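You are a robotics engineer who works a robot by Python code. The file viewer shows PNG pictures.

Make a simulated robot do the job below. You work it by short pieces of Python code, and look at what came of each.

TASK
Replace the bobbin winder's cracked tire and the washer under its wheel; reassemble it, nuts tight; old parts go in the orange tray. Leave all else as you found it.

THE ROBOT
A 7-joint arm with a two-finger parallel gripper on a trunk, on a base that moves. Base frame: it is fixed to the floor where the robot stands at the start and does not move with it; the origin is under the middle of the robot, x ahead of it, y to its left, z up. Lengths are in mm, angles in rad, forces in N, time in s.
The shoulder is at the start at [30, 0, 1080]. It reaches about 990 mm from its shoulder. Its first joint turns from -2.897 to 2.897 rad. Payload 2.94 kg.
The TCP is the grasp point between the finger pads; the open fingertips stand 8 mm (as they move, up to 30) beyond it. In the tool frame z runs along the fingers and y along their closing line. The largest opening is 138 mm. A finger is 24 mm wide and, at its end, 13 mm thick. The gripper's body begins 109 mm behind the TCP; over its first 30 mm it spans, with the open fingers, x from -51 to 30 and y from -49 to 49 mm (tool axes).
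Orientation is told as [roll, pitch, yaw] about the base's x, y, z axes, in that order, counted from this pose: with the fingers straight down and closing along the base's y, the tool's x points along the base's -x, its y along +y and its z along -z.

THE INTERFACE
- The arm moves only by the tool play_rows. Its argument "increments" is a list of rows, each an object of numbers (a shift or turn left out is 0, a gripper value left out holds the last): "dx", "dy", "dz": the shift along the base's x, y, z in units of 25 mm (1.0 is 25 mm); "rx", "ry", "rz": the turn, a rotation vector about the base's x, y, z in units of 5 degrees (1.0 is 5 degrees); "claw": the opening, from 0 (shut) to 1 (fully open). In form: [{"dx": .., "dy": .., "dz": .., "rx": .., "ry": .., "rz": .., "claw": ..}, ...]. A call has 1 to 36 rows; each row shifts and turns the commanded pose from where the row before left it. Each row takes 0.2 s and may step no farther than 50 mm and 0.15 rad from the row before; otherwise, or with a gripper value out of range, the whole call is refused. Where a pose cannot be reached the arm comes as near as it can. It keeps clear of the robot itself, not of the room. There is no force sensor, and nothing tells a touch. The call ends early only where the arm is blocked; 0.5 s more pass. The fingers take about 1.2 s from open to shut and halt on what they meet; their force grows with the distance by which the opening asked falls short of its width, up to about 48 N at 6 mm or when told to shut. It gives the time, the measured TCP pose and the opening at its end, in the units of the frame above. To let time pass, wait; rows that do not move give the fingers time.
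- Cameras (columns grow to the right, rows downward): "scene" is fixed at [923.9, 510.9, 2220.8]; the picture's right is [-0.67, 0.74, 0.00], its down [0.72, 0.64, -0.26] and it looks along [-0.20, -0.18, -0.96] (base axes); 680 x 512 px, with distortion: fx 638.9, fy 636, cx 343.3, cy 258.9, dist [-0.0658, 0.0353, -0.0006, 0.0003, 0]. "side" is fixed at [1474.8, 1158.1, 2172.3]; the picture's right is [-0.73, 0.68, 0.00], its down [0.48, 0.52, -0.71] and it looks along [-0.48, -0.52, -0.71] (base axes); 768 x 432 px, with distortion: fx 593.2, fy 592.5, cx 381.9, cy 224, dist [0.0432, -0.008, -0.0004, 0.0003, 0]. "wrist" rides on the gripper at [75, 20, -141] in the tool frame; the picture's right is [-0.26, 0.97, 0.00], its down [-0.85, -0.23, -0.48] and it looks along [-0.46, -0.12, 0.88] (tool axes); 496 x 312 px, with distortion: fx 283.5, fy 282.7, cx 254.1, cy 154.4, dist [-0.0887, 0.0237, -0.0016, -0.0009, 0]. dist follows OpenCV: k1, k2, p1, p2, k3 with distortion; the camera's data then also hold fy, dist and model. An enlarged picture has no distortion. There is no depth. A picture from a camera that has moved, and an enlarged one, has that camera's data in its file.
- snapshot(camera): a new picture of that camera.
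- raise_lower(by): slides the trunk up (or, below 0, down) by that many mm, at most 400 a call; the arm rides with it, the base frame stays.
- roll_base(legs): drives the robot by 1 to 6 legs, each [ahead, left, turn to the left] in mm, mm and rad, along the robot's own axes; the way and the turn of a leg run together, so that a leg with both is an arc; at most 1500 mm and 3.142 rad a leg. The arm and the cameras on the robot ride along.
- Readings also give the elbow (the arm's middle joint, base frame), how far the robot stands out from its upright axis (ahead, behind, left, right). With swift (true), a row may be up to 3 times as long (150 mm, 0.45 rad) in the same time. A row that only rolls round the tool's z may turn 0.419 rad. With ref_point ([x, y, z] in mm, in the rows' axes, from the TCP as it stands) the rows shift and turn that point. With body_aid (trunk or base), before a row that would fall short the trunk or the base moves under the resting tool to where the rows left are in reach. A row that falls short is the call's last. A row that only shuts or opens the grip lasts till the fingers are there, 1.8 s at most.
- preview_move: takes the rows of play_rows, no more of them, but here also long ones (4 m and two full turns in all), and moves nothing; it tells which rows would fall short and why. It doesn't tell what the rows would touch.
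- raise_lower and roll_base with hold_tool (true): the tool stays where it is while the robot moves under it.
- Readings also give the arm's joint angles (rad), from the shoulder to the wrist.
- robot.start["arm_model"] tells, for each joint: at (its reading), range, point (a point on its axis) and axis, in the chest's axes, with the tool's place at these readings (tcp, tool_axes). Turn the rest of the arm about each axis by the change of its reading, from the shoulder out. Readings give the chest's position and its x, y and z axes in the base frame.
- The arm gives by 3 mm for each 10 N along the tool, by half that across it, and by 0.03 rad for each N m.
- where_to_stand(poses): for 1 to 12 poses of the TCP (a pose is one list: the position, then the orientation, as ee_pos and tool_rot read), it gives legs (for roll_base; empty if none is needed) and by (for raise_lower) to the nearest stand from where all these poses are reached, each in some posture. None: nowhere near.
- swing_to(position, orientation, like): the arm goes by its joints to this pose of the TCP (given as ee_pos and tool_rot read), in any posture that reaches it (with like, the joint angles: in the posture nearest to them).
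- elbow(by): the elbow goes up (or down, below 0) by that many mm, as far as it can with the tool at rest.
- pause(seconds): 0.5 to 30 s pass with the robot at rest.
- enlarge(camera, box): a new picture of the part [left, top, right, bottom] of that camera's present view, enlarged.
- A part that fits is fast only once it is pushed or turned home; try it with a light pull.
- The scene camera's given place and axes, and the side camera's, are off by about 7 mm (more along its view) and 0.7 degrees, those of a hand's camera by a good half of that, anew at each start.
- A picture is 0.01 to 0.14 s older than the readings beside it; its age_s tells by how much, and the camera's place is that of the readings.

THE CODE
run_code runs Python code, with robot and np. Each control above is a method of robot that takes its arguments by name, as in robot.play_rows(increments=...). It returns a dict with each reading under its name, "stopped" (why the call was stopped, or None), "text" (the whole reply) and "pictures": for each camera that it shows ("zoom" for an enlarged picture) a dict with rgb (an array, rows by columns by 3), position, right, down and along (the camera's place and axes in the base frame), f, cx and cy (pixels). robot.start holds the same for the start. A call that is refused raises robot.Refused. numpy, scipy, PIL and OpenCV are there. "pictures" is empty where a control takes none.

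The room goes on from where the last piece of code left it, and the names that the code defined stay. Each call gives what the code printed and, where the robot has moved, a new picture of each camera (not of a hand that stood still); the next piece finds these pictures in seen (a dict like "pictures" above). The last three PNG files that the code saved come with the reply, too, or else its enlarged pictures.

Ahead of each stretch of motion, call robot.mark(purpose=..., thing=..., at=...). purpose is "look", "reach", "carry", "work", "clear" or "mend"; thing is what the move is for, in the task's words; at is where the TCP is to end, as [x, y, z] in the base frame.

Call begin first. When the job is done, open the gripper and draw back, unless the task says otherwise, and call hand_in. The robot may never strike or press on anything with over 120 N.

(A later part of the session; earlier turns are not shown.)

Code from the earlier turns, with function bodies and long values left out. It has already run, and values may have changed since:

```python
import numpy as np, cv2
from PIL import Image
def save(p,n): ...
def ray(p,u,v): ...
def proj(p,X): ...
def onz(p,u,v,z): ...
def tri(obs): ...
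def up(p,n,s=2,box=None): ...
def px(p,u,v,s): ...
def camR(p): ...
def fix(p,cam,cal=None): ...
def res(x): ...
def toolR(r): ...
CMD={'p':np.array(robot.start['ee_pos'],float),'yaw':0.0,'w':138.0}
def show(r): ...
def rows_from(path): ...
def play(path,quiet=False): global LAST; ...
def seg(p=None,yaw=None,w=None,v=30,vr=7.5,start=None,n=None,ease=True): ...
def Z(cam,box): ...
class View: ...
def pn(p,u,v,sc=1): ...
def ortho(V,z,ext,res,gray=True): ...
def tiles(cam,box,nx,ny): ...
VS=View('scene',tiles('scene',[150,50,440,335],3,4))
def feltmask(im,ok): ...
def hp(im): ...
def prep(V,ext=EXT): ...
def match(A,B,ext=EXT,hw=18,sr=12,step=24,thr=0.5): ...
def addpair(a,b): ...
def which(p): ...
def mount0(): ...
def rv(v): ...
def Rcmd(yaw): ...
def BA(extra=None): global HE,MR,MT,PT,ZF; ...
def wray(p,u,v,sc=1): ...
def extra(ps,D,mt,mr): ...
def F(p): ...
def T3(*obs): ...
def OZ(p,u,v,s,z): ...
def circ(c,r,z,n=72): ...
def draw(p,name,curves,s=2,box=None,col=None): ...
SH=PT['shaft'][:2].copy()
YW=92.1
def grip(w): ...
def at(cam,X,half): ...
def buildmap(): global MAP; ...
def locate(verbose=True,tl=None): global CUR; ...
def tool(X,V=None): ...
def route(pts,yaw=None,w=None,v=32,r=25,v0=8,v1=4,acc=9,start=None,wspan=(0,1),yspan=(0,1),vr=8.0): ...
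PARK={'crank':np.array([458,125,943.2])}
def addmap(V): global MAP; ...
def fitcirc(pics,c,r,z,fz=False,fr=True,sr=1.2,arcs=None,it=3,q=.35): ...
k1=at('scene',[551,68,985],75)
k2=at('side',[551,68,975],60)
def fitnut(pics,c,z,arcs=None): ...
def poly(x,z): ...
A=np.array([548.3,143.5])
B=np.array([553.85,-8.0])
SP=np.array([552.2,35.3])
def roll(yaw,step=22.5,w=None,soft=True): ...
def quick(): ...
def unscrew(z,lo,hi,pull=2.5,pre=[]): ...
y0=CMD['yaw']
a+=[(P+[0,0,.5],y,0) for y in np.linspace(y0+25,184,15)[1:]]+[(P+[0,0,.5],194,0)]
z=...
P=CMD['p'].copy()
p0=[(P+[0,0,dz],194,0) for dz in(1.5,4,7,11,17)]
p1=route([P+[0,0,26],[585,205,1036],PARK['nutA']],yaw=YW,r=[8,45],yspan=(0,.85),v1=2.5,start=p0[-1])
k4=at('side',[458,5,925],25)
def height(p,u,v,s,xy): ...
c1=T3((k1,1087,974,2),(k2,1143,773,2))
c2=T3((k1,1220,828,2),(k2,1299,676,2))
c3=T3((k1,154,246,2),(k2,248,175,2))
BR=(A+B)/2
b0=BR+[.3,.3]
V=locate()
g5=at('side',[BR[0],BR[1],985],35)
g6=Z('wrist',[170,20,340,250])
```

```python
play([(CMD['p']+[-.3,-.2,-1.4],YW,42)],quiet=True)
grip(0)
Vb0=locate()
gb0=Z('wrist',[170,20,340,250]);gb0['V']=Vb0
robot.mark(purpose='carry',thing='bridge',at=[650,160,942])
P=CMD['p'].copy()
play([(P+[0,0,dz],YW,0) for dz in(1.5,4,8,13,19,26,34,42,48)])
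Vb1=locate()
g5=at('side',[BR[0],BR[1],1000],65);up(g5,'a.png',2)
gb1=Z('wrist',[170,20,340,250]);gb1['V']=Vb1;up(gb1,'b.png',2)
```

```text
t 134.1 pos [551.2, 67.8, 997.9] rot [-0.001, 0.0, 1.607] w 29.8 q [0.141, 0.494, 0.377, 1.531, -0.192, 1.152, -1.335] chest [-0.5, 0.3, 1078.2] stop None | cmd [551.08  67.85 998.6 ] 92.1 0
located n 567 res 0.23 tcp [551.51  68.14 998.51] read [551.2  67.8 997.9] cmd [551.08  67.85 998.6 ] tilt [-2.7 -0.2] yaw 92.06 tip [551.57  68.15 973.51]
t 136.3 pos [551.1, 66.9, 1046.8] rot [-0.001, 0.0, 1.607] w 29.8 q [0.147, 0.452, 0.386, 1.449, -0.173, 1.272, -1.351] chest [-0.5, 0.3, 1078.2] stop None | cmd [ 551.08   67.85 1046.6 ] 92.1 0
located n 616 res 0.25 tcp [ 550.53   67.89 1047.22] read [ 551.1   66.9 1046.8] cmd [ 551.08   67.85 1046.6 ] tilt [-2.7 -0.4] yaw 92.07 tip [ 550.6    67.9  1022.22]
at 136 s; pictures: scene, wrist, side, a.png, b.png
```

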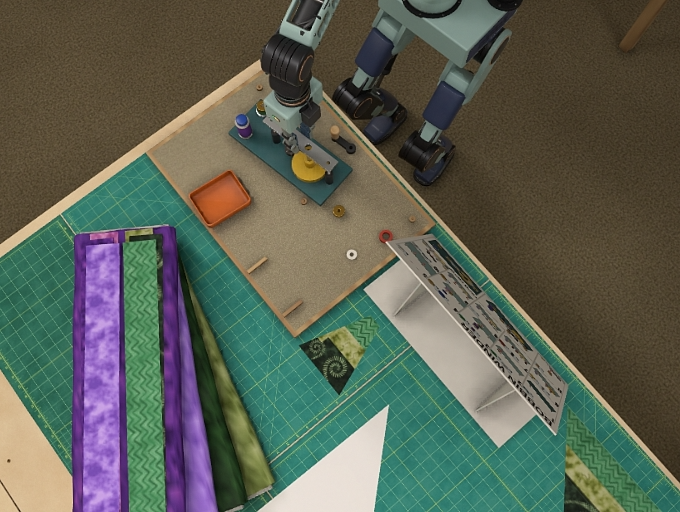

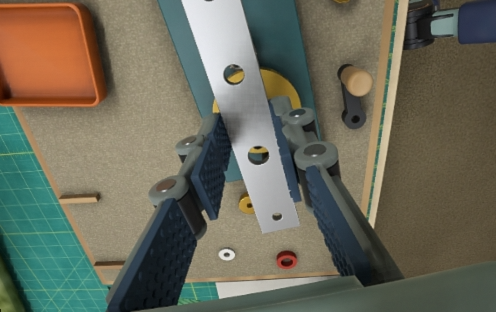

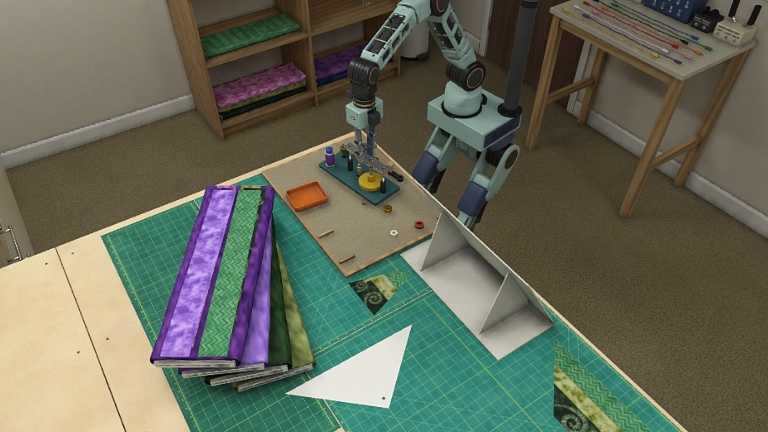

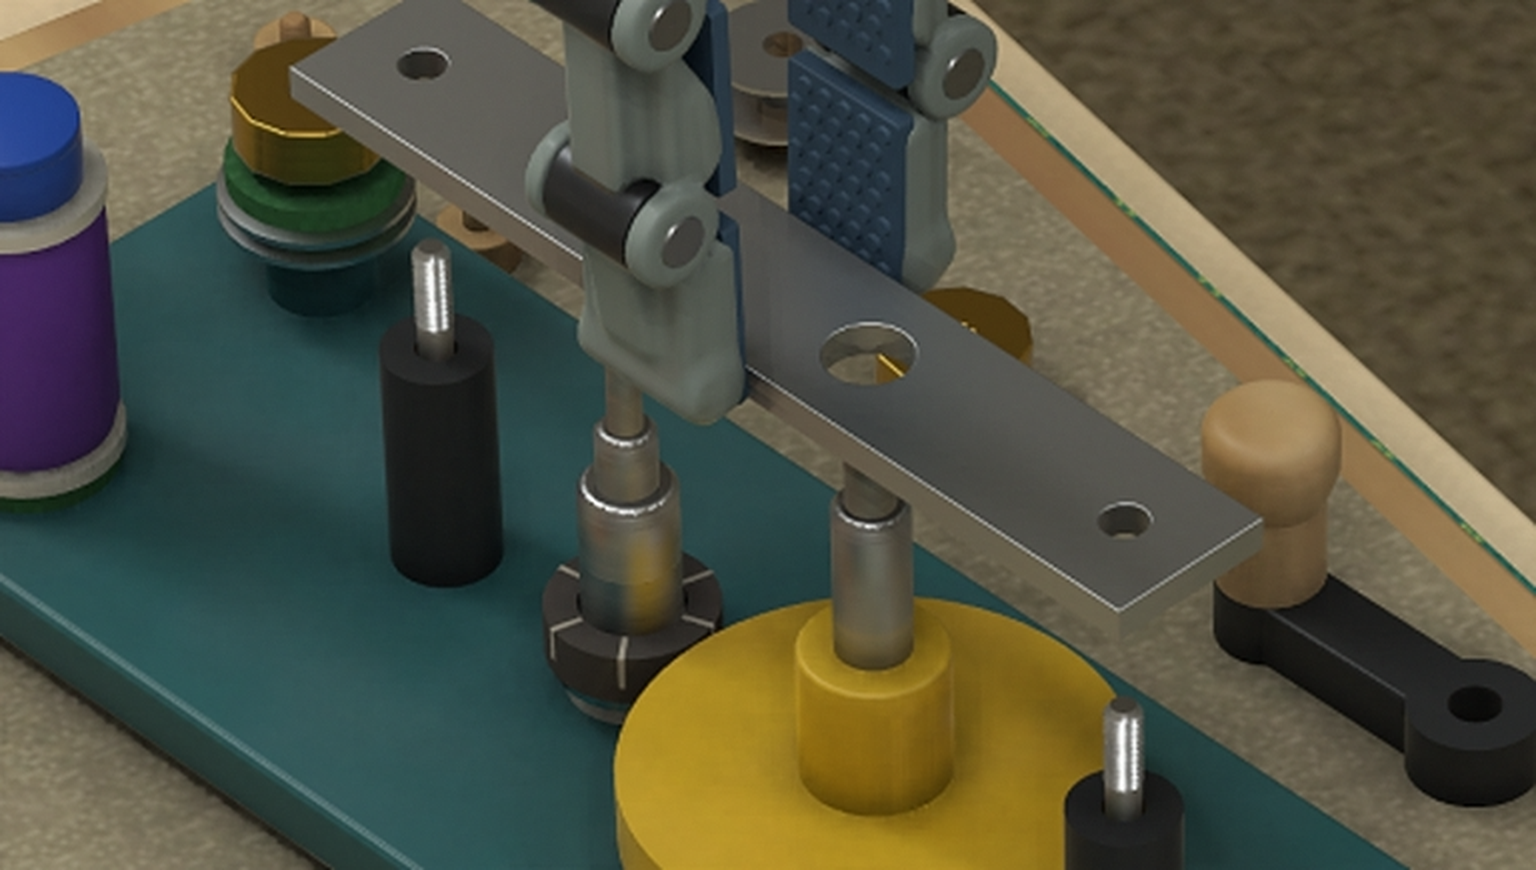

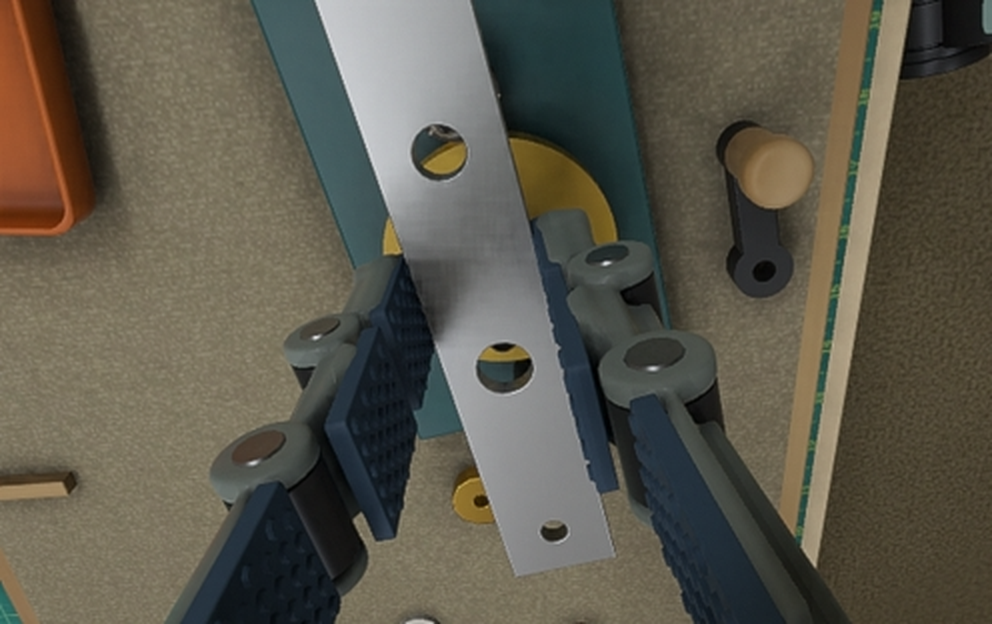

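```python
PARK['bridge']=np.array([654,160,942.0])
path=route([[654,160,1047],[654,160,944]],r=45,v1=3)
print(robot.preview_move(increments=rows_from(path))['text'])
play(path)
V=locate()
g5=at('side',[654,160,925],55);up(g5,'a.png',1)
k5=at('scene',[551,68,965],75);up(k5,'b.png',2)
k6=at('side',[551,68,965],55);up(k6,'c.png',2)
```

```text
every row is in reach
t 138.8 pos [654.9, 159.4, 943.5] rot [0.0, 0.0, 1.607] w 29.8 q [-0.089, 0.901, 0.346, 0.981, -0.279, 1.3, -1.22] chest [-0.3, 0.4, 1078.2] stop None | cmd [654. 160. 944.] 92.1 0.0
located n 426 res 0.21 tcp [653.62 160.3  944.16] read [654.9 159.4 943.5] cmd [654. 160. 944.] tilt [-1.1 -0.1] yaw 92.06 tip [653.65 160.3  919.16]
at 139 s; pictures: scene, wrist, side, a.png, b.png, c.png
```

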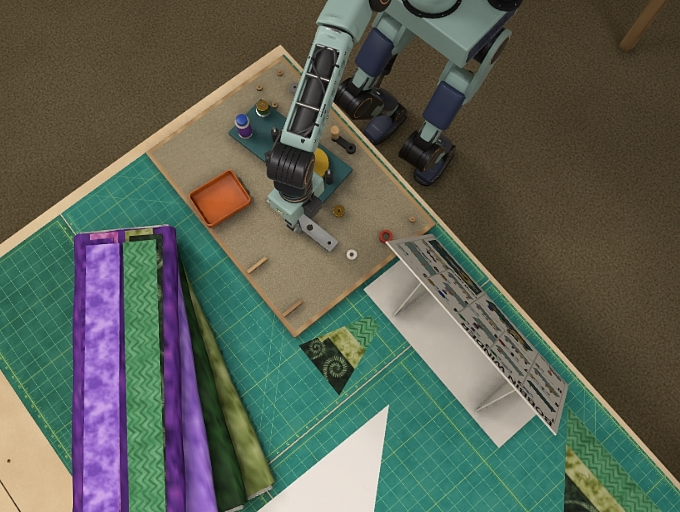

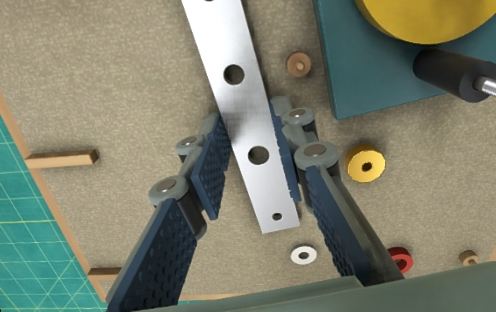

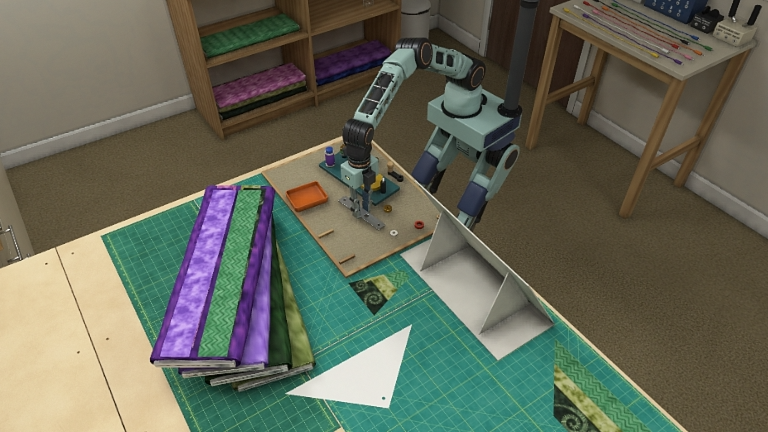

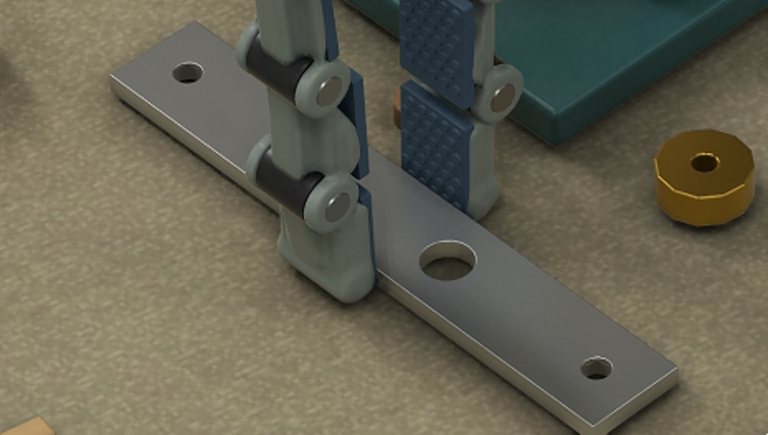

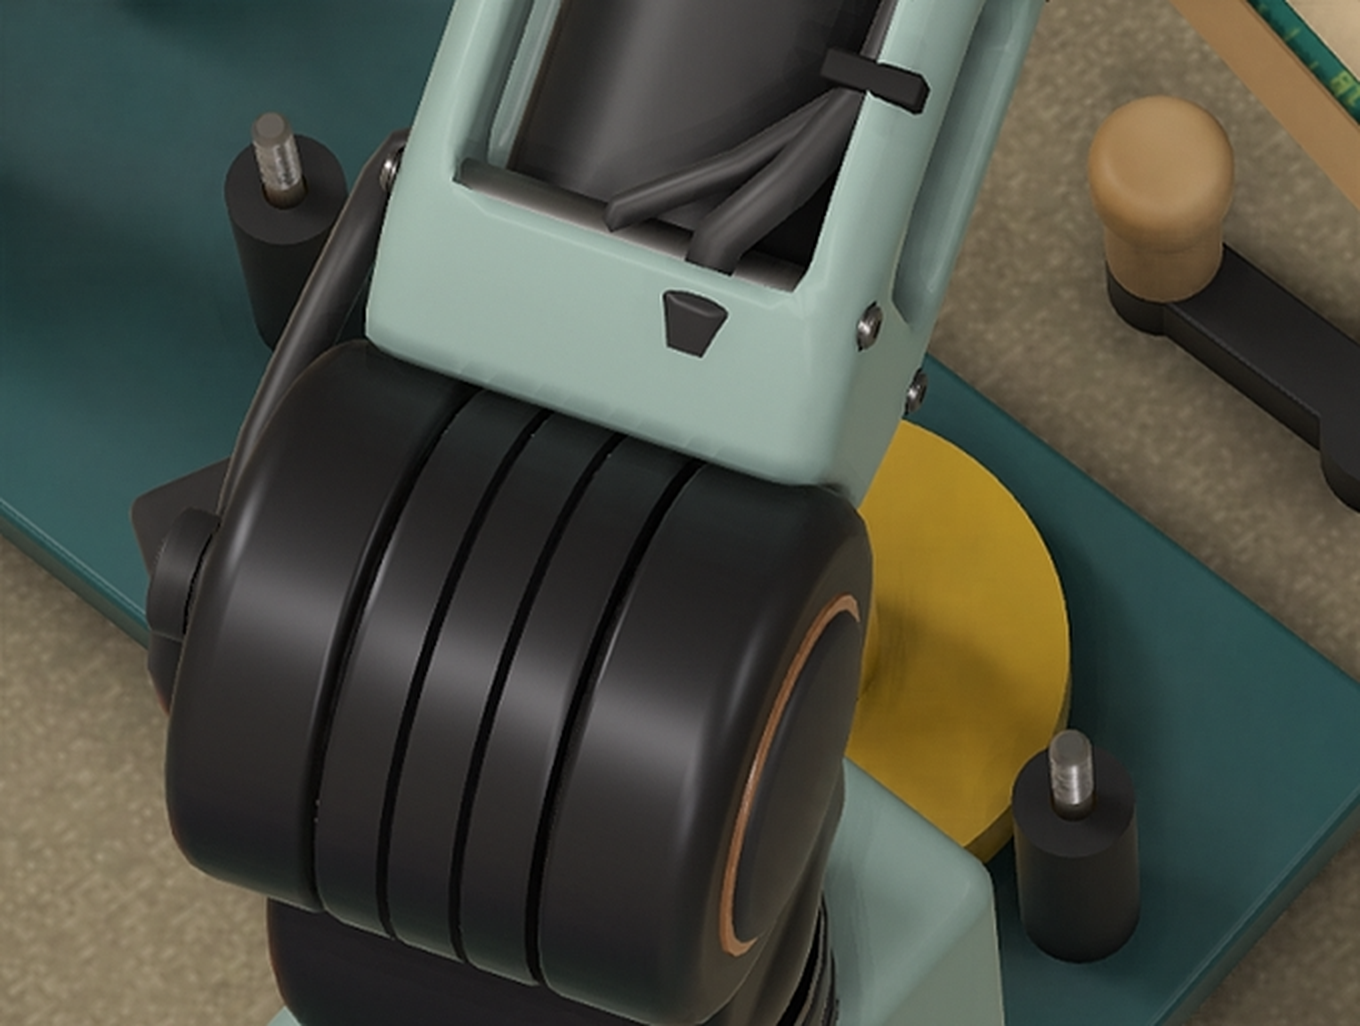

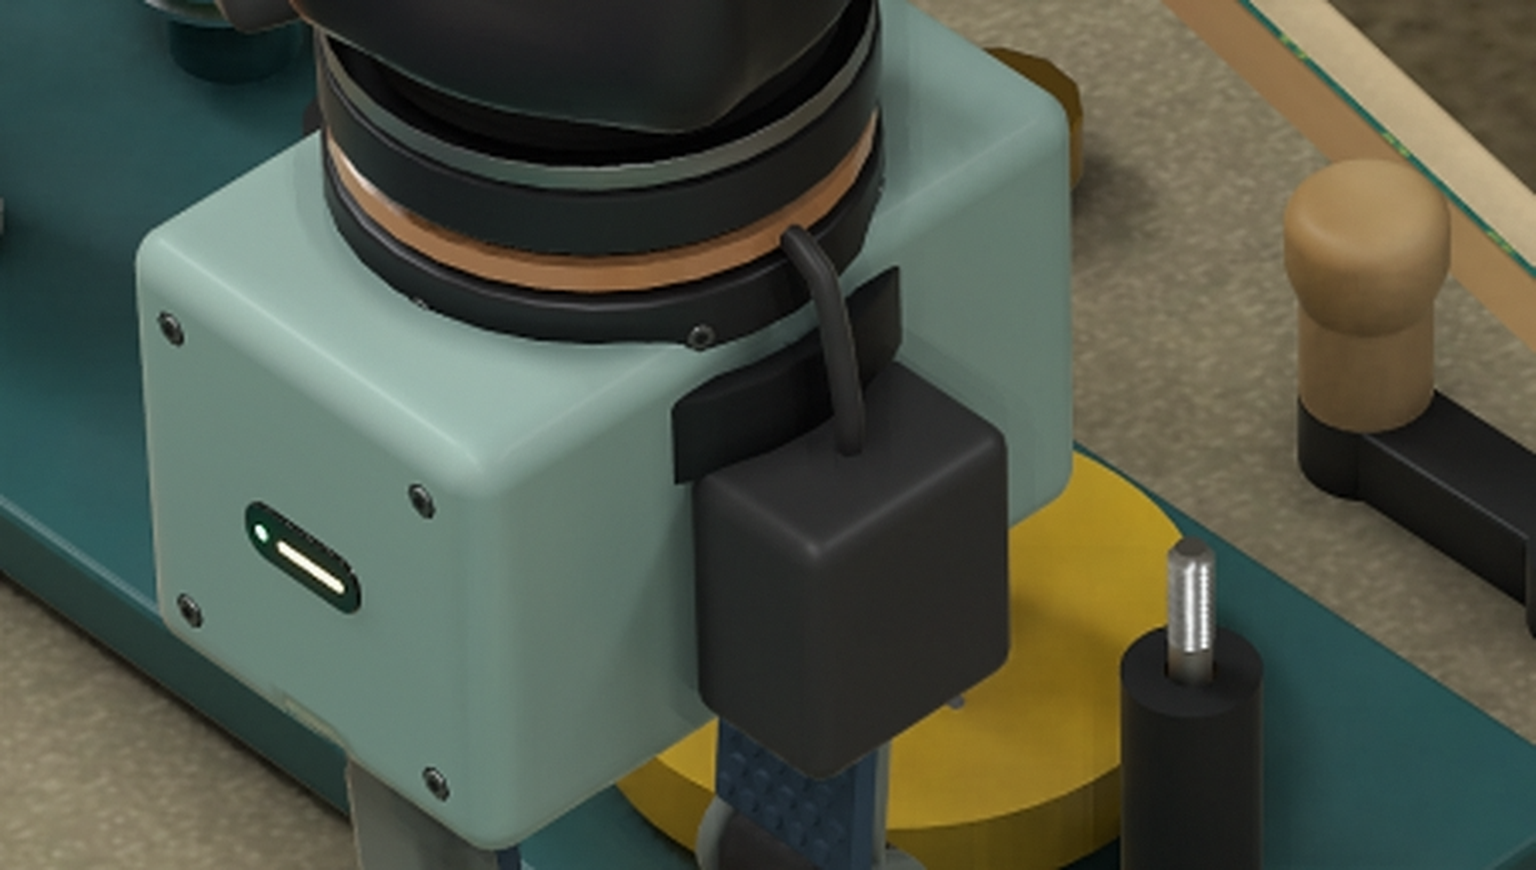

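```python
play([(PARK['bridge']+[0,0,.2],YW,0)],quiet=True)
robot.mark(purpose='clear',thing='bridge',at=[654,160,975])
grip(42)
robot.mark(purpose='reach',thing='cracked tire',at=[SP[0],SP[1],964.5])
s0=SP+[.2,0]
play(route([[654,160,1050],[s0[0],s0[1],1050],[s0[0],s0[1],966]],w=40,r=[55,25]))
V=locate()
g5=at('side',[SP[0],SP[1],955],35);up(g5,'a.png',2)
g6=Z('wrist',[190,70,330,230]);g6['V']=V;up(g6,'b.png',2)
k7=at('scene',[725,-10,925],85);k8=at('side',[725,-10,925],65);up(k7,'c.png',1)
```

```text
t 139.8 pos [655.3, 159.5, 943.1] rot [-0.001, 0.0, 1.607] w 42.1 q [-0.089, 0.901, 0.346, 0.983, -0.279, 1.297, -1.22] chest [-0.5, 0.3, 1078.2] stop None | cmd [654.  160.  942.2] 92.1 42
t 143.0 pos [552.8, 34.7, 966.1] rot [0.001, 0.005, 1.606] w 40.3 q [0.185, 0.52, 0.353, 1.583, -0.202, 1.073, -1.388] chest [-0.5, 0.3, 1078.2] stop None | cmd [552.4  35.3 966. ] 92.1 40.0
located n 282 res 0.24 tcp [551.85  36.02 965.98] read [552.8  34.7 966.1] cmd [552.4  35.3 966. ] tilt [0.1 4.9] yaw 92.1 tip [551.85  35.9  940.98]
at 143 s; pictures: scene, wrist, side, a.png, b.png, c.png
```

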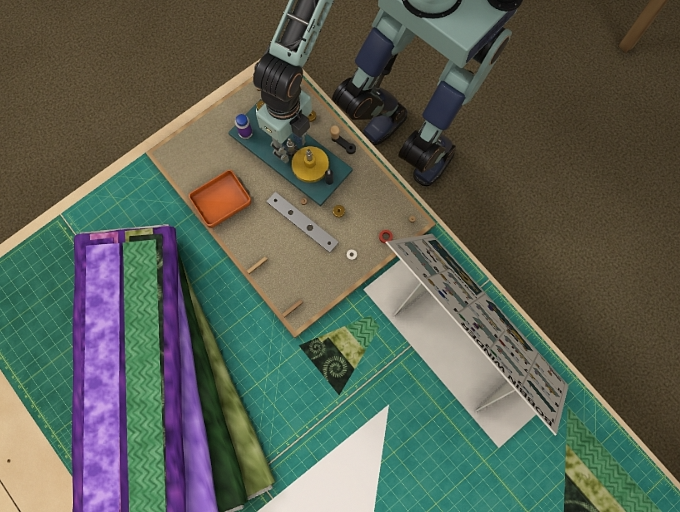

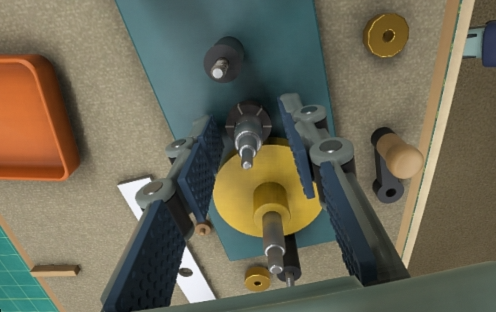

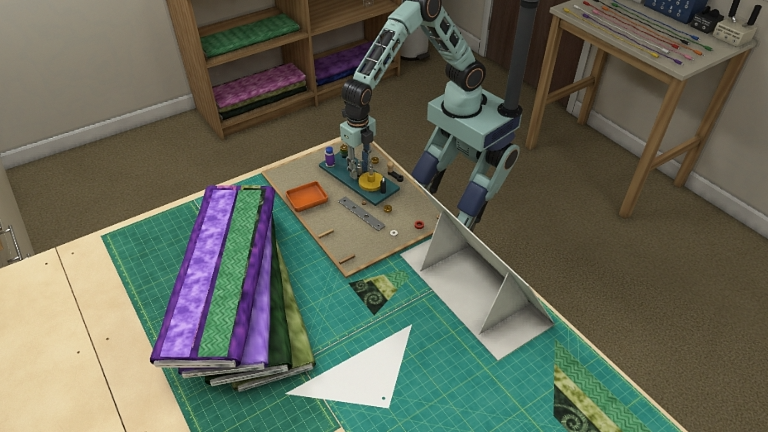

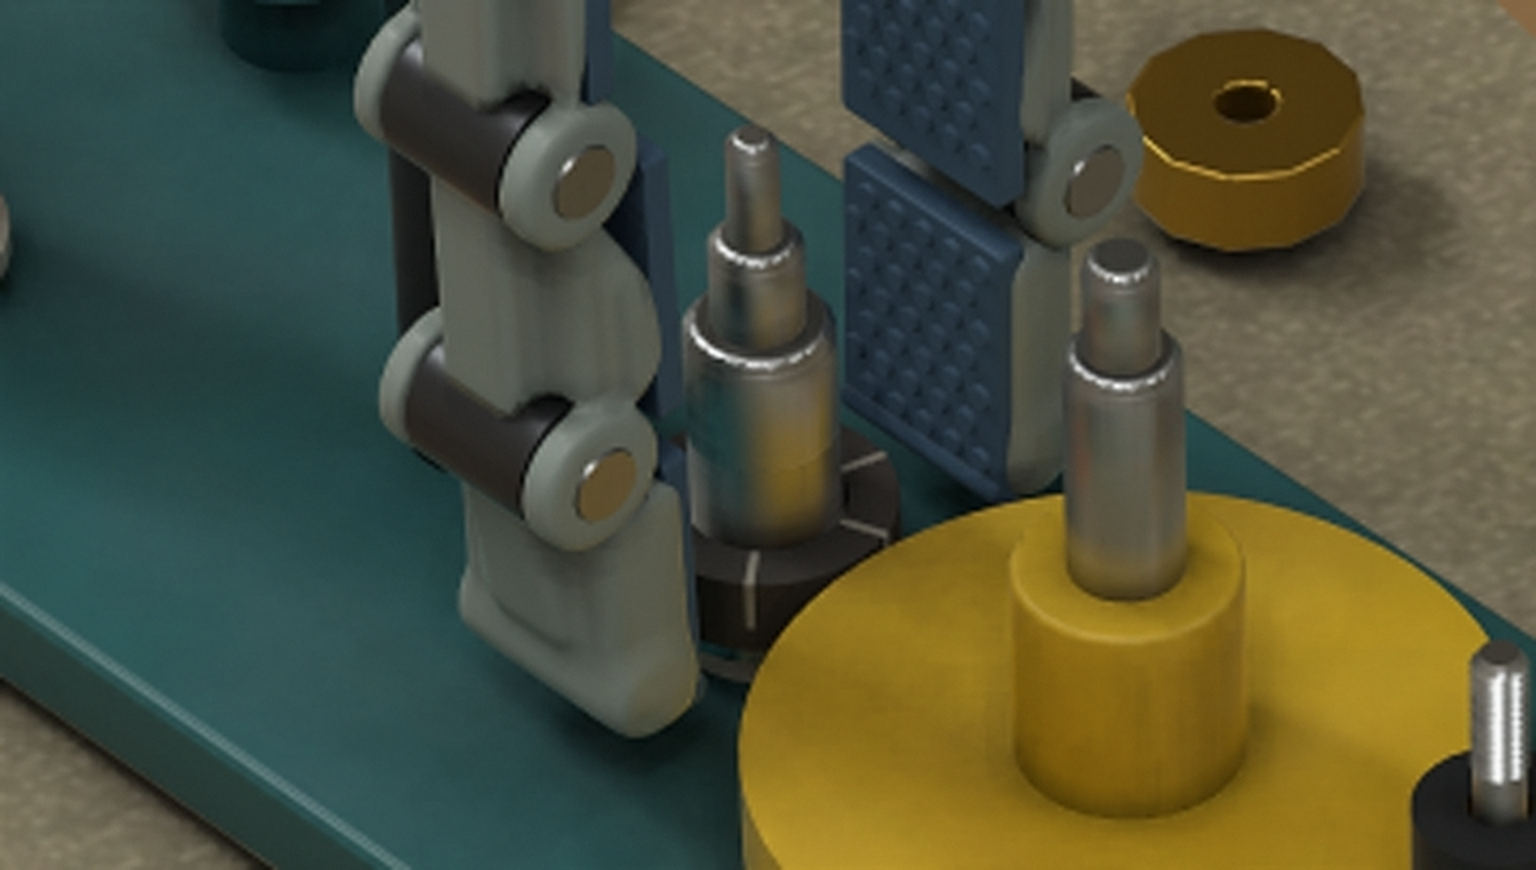

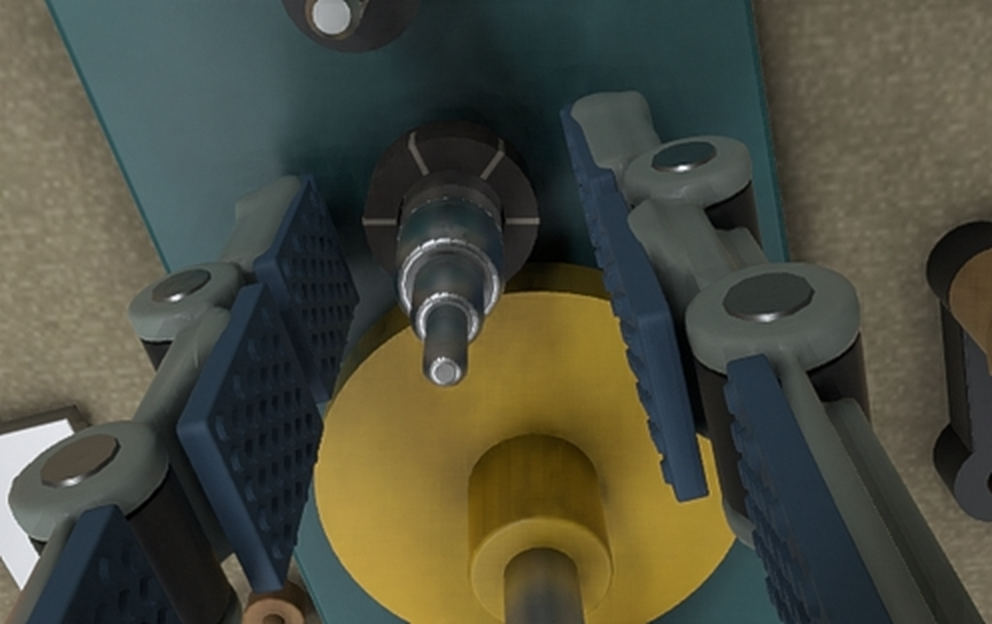

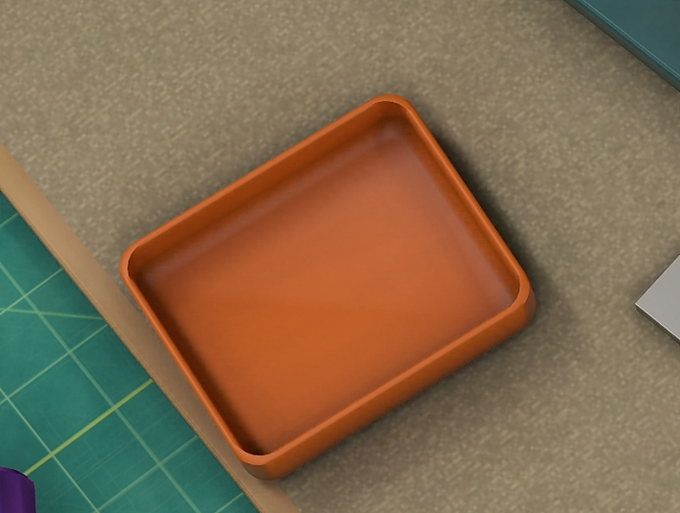

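```python
tt=fitcirc([g5,g6],SP,13.7,947,fz=True,arcs=[[(45,200)],[(170,375)]])
tb=fitcirc([g5,g6],tt,tt[2],938,fz=True,fr=False,arcs=[[(25,60)],[(235,305)]],sr=.8)
wt=fitcirc([g5,g6],SH,40,948.5,fz=True,arcs=[[(-20,60),(170,260)],[(-60,60),(240,290)]])
hb=fitcirc([g5,g6],SH,11,968,fz=True,arcs=[[(-30,120)],[(150,390)]],sr=1.5)
print('spindle top',T3((g6,445,372,2),(g5,750,134,2)))
draw(g5,'a.png',[circ(x,x[2],x[3]) for x in(tt,tb,wt,hb)])
play([(CMD['p']+[.3,-.5,-1.0],YW,40)],quiet=True)
grip(0)
robot.mark(purpose='work',thing='cracked tire',at=[SP[0],SP[1],1035])
P=CMD['p'].copy()
play([(P+[0,0,dz],YW,0) for dz in(1.5,4,8,12)])
V=quick()
g5=at('side',[SP[0],SP[1],955],35);up(g5,'b.png',2)
up(k8,'c.png',1)
```

```text
circle [552.4   35.58  14.03 947.55] n 100 med 0.103
circle [552.61  35.86  14.03 937.85] n 29 med 0.065
circle [550.26  89.69  39.88 947.97] n 86 med 0.071
circle [550.37  91.19  11.57 969.46] n 109 med 0.103
spindle top (array([552.32,  35.28, 995.92]), array([0.13, 0.13]))
t 144.4 pos [552.8, 34.5, 964.3] rot [0.001, 0.005, 1.606] w 27.8 q [0.187, 0.524, 0.351, 1.583, -0.202, 1.072, -1.389] chest [-0.5, 0.3, 1078.2] stop None | cmd [552.7  34.8 965. ] 92.1 0
t 145.5 pos [553.2, 34.9, 978.0] rot [-0.001, 0.005, 1.606] w 27.8 q [0.188, 0.51, 0.354, 1.566, -0.195, 1.103, -1.395] chest [-0.5, 0.3, 1078.2] stop None | cmd [552.7  34.8 977. ] 92.1 0
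located n 345 res 0.32 tcp [552.54  34.92 977.66] read [553.2  34.9 978. ] cmd [552.7  34.8 977. ] tilt [-0.6  5.1] yaw 92.11 tip [552.56  34.79 952.66]
at 146 s; pictures: scene, wrist, side, a.png, b.png, c.png
```

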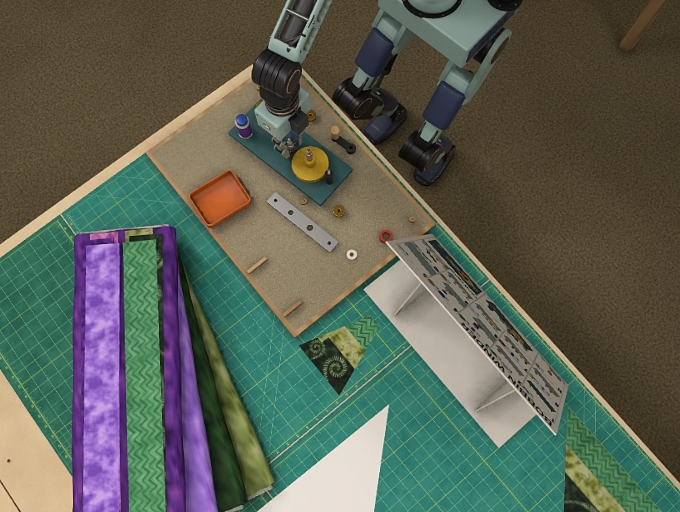

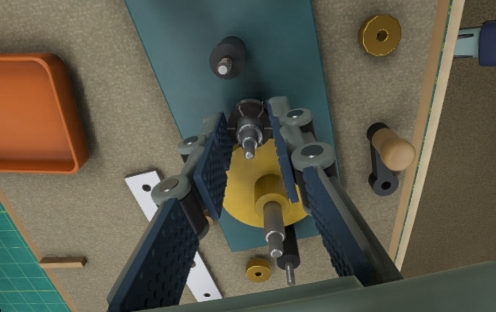

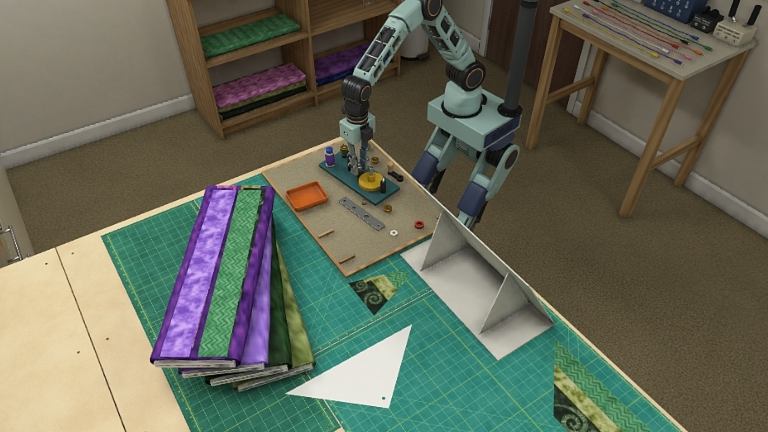

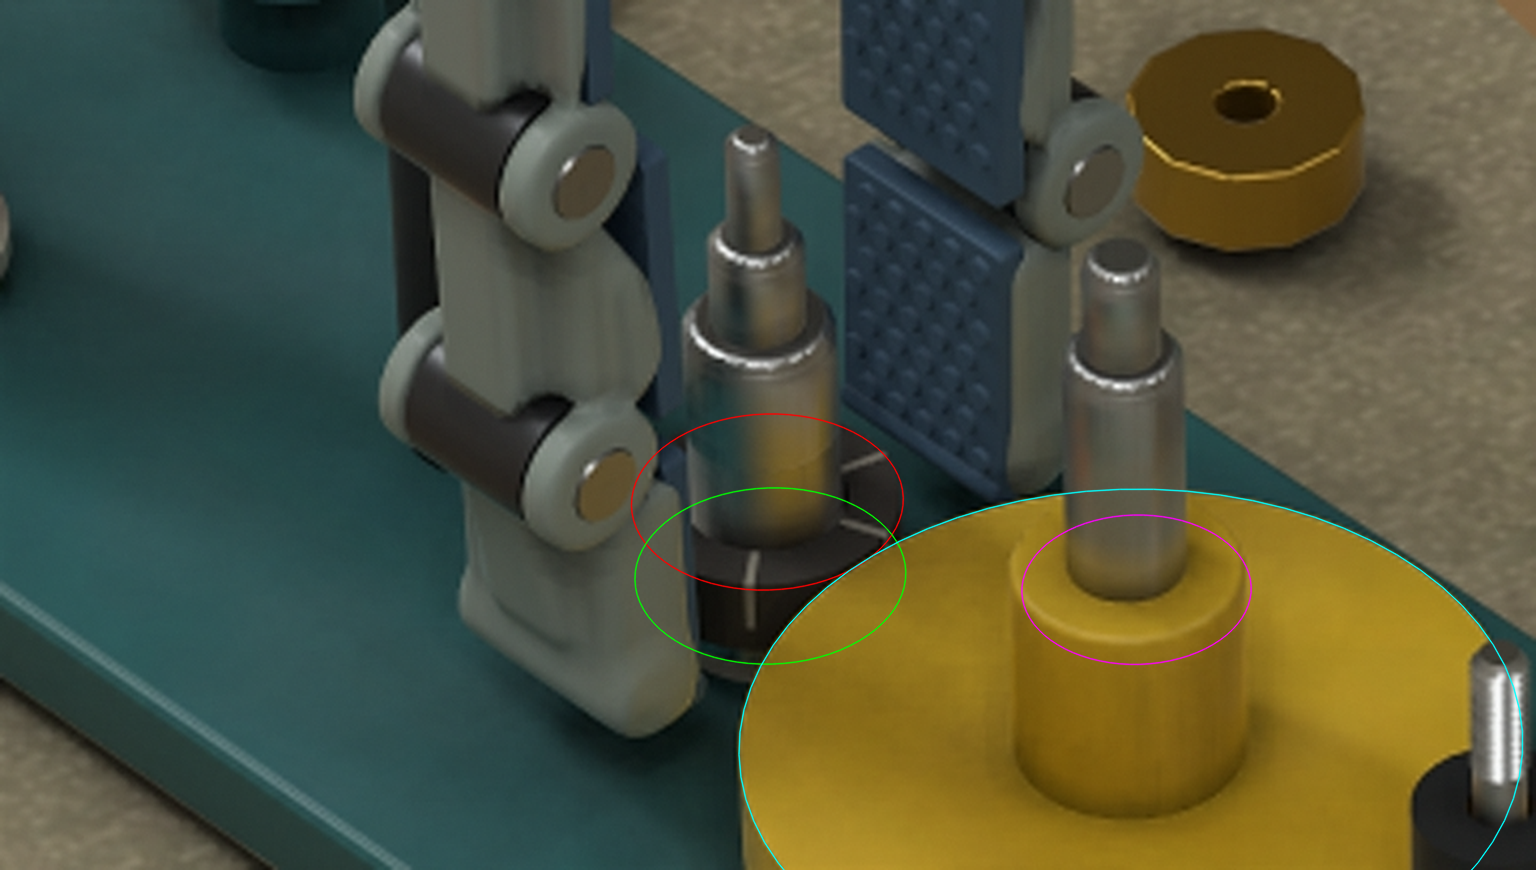

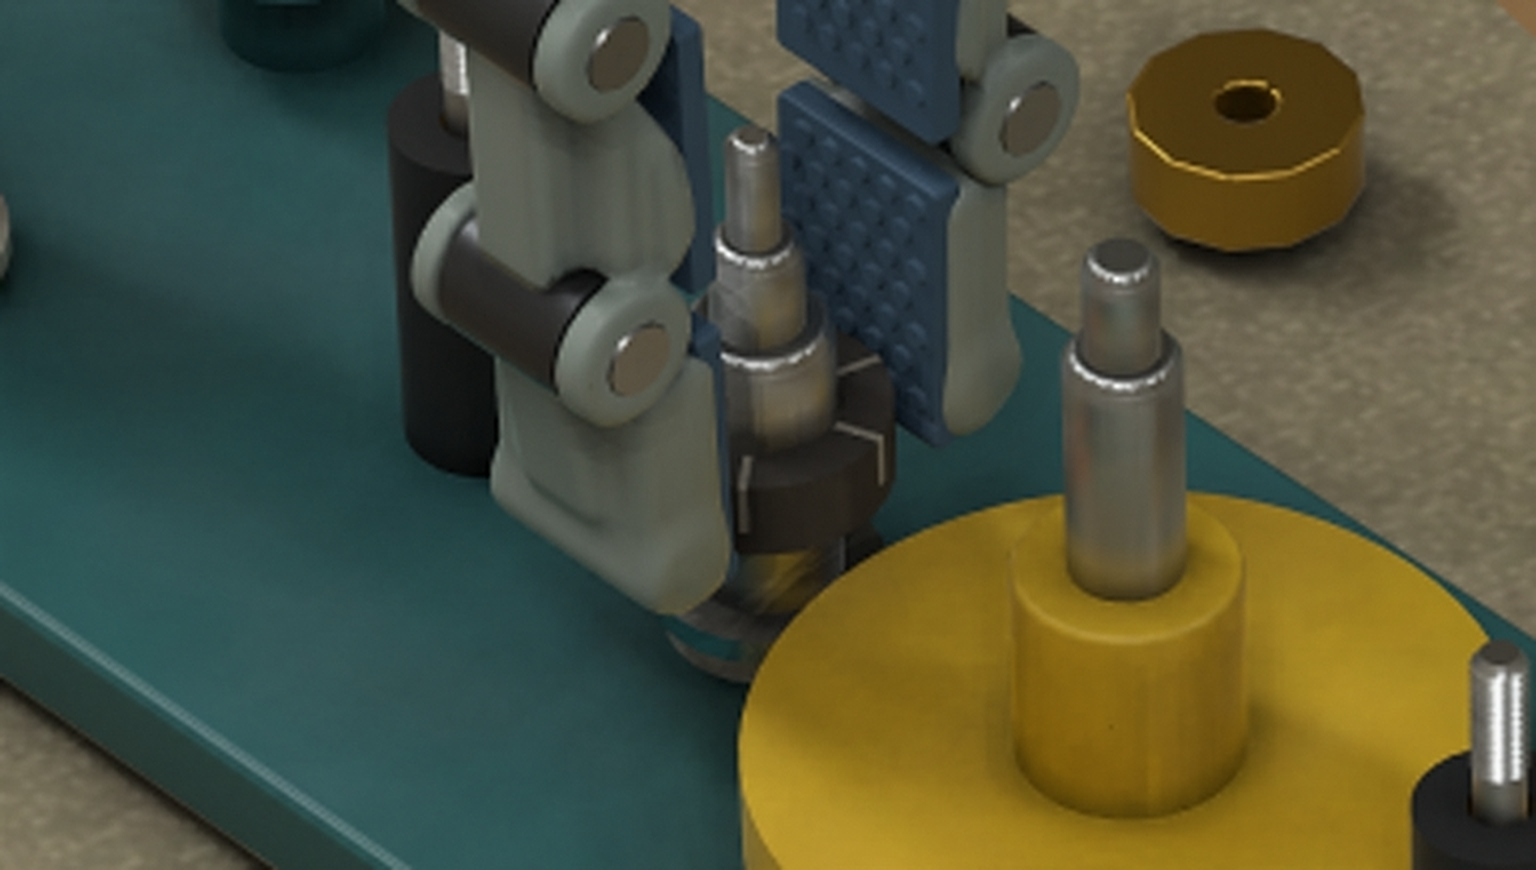

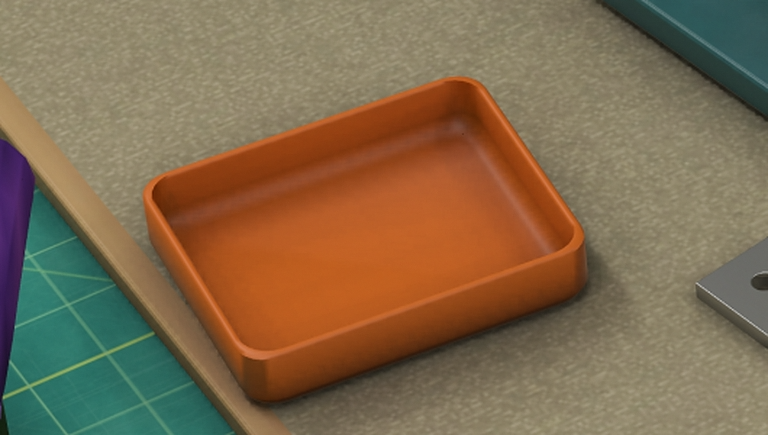

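```python
for a,b in[((392,101),(464,82)),((523,296),(578,241)),((258,459),(257,353)),((128,264),(153,191))]:print(T3((k7,*a,1),(k8,*b,1)))
im,_=ortho(View('scene',[k7]) if False else VS,936,(650,810,-90,70),0.25)
Image.fromarray(np.clip(im,0,255).astype(np.uint8)).save('a.png')
P=CMD['p'].copy()
p0=[(P+[0,0,dz],YW,0) for dz in(4,10,18,28,40,50)]
tgt=np.array([716,-21,946.5])
p1=route([P+[0,0,62],[716,-21,1035],tgt],yaw=80,r=[10,55],v0=12,v1=3,start=p0[-1],yspan=(.1,.8))
pv=robot.preview_move(increments=rows_from(p0+p1));print(pv['text'])
```

```text
(array([676.48, -31.74, 937.1 ]), array([0.04, 0.04]))
(array([696.83,  48.42, 939.02]), array([0.32, 0.32]))
(array([793.56,  22.87, 938.04]), array([0.46, 0.46]))
(array([774.07, -55.92, 936.47]), array([0.03, 0.03]))
every row is in reach
at 146 s; pictures: scene, wrist, side, a.png
```

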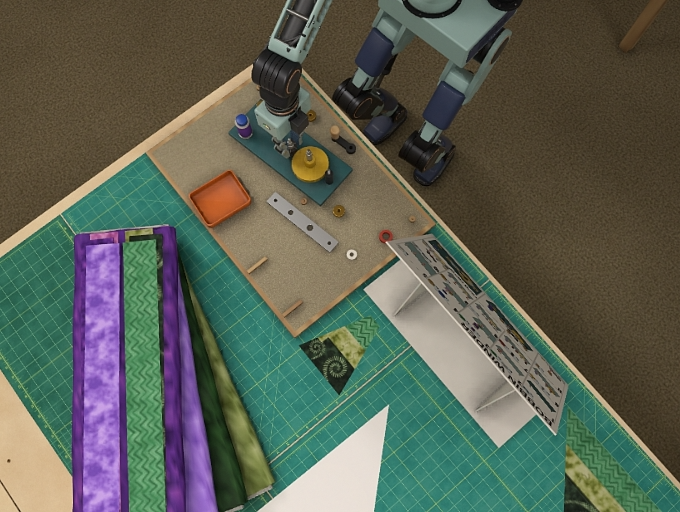

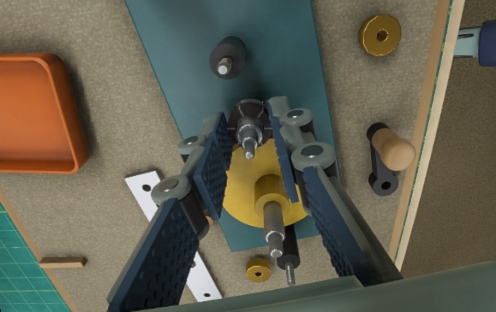

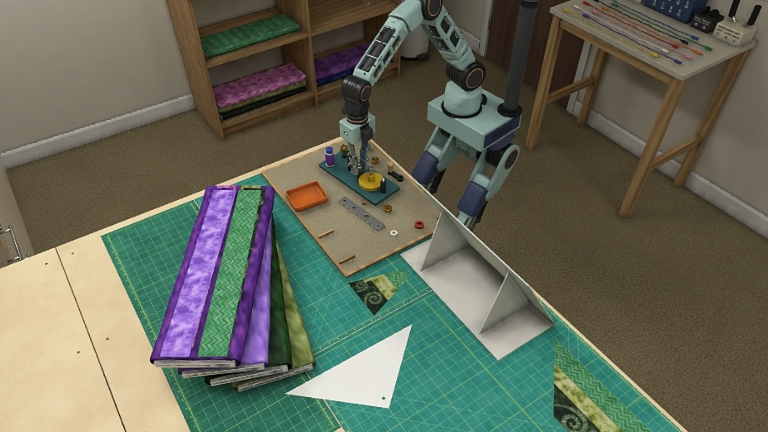

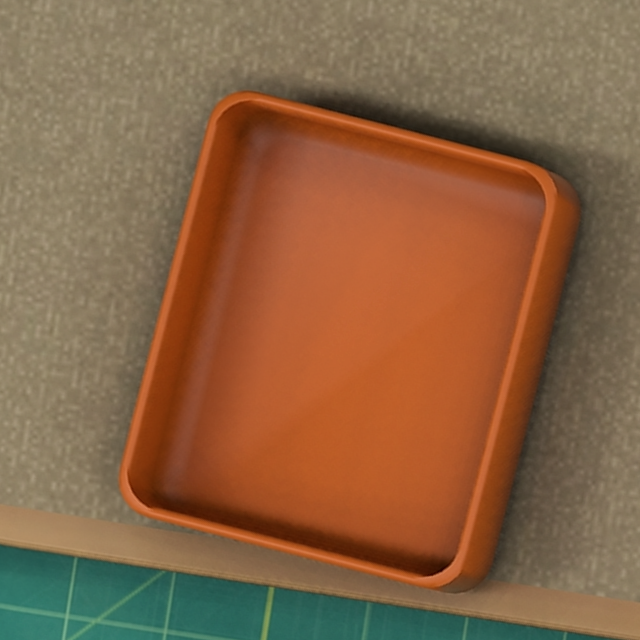

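```python
tgt=np.array([717,-20.5,946.0])
p1=route([P+[0,0,62],[717,-20.5,1030],tgt],yaw=77,r=[10,55],v0=12,v1=3,start=p0[-1],yspan=(.1,.8))
print(robot.preview_move(increments=rows_from(p0+p1))['text'])
robot.mark(purpose='carry',thing='cracked tire',at=list(tgt))
play(p0+p1)
V=quick()
g5=at('side',[717,-20,930],45);up(g5,'a.png',1)
k5=at('scene',[551,68,965],75);up(k5,'b.png',2)
k6=at('side',[551,68,965],55);up(k6,'c.png',2)
```

```text
every row is in reach
t 149.2 pos [716.6, -19.7, 946.3] rot [0.001, 0.002, 1.346] w 27.8 q [0.099, 1.107, 0.257, 0.555, -0.234, 1.499, -1.309] chest [-0.5, 0.3, 1078.2] stop None | cmd [717.  -20.5 946. ] 77.0 0.0
located n 235 res 0.2 tcp [715.51 -20.15 946.31] read [716.6 -19.7 946.3] cmd [717.  -20.5 946. ] tilt [1.5 3.8] yaw 77.09 tip [715.45 -20.24 921.31]
at 149 s; pictures: scene, wrist, side, a.png, b.png, c.png
```

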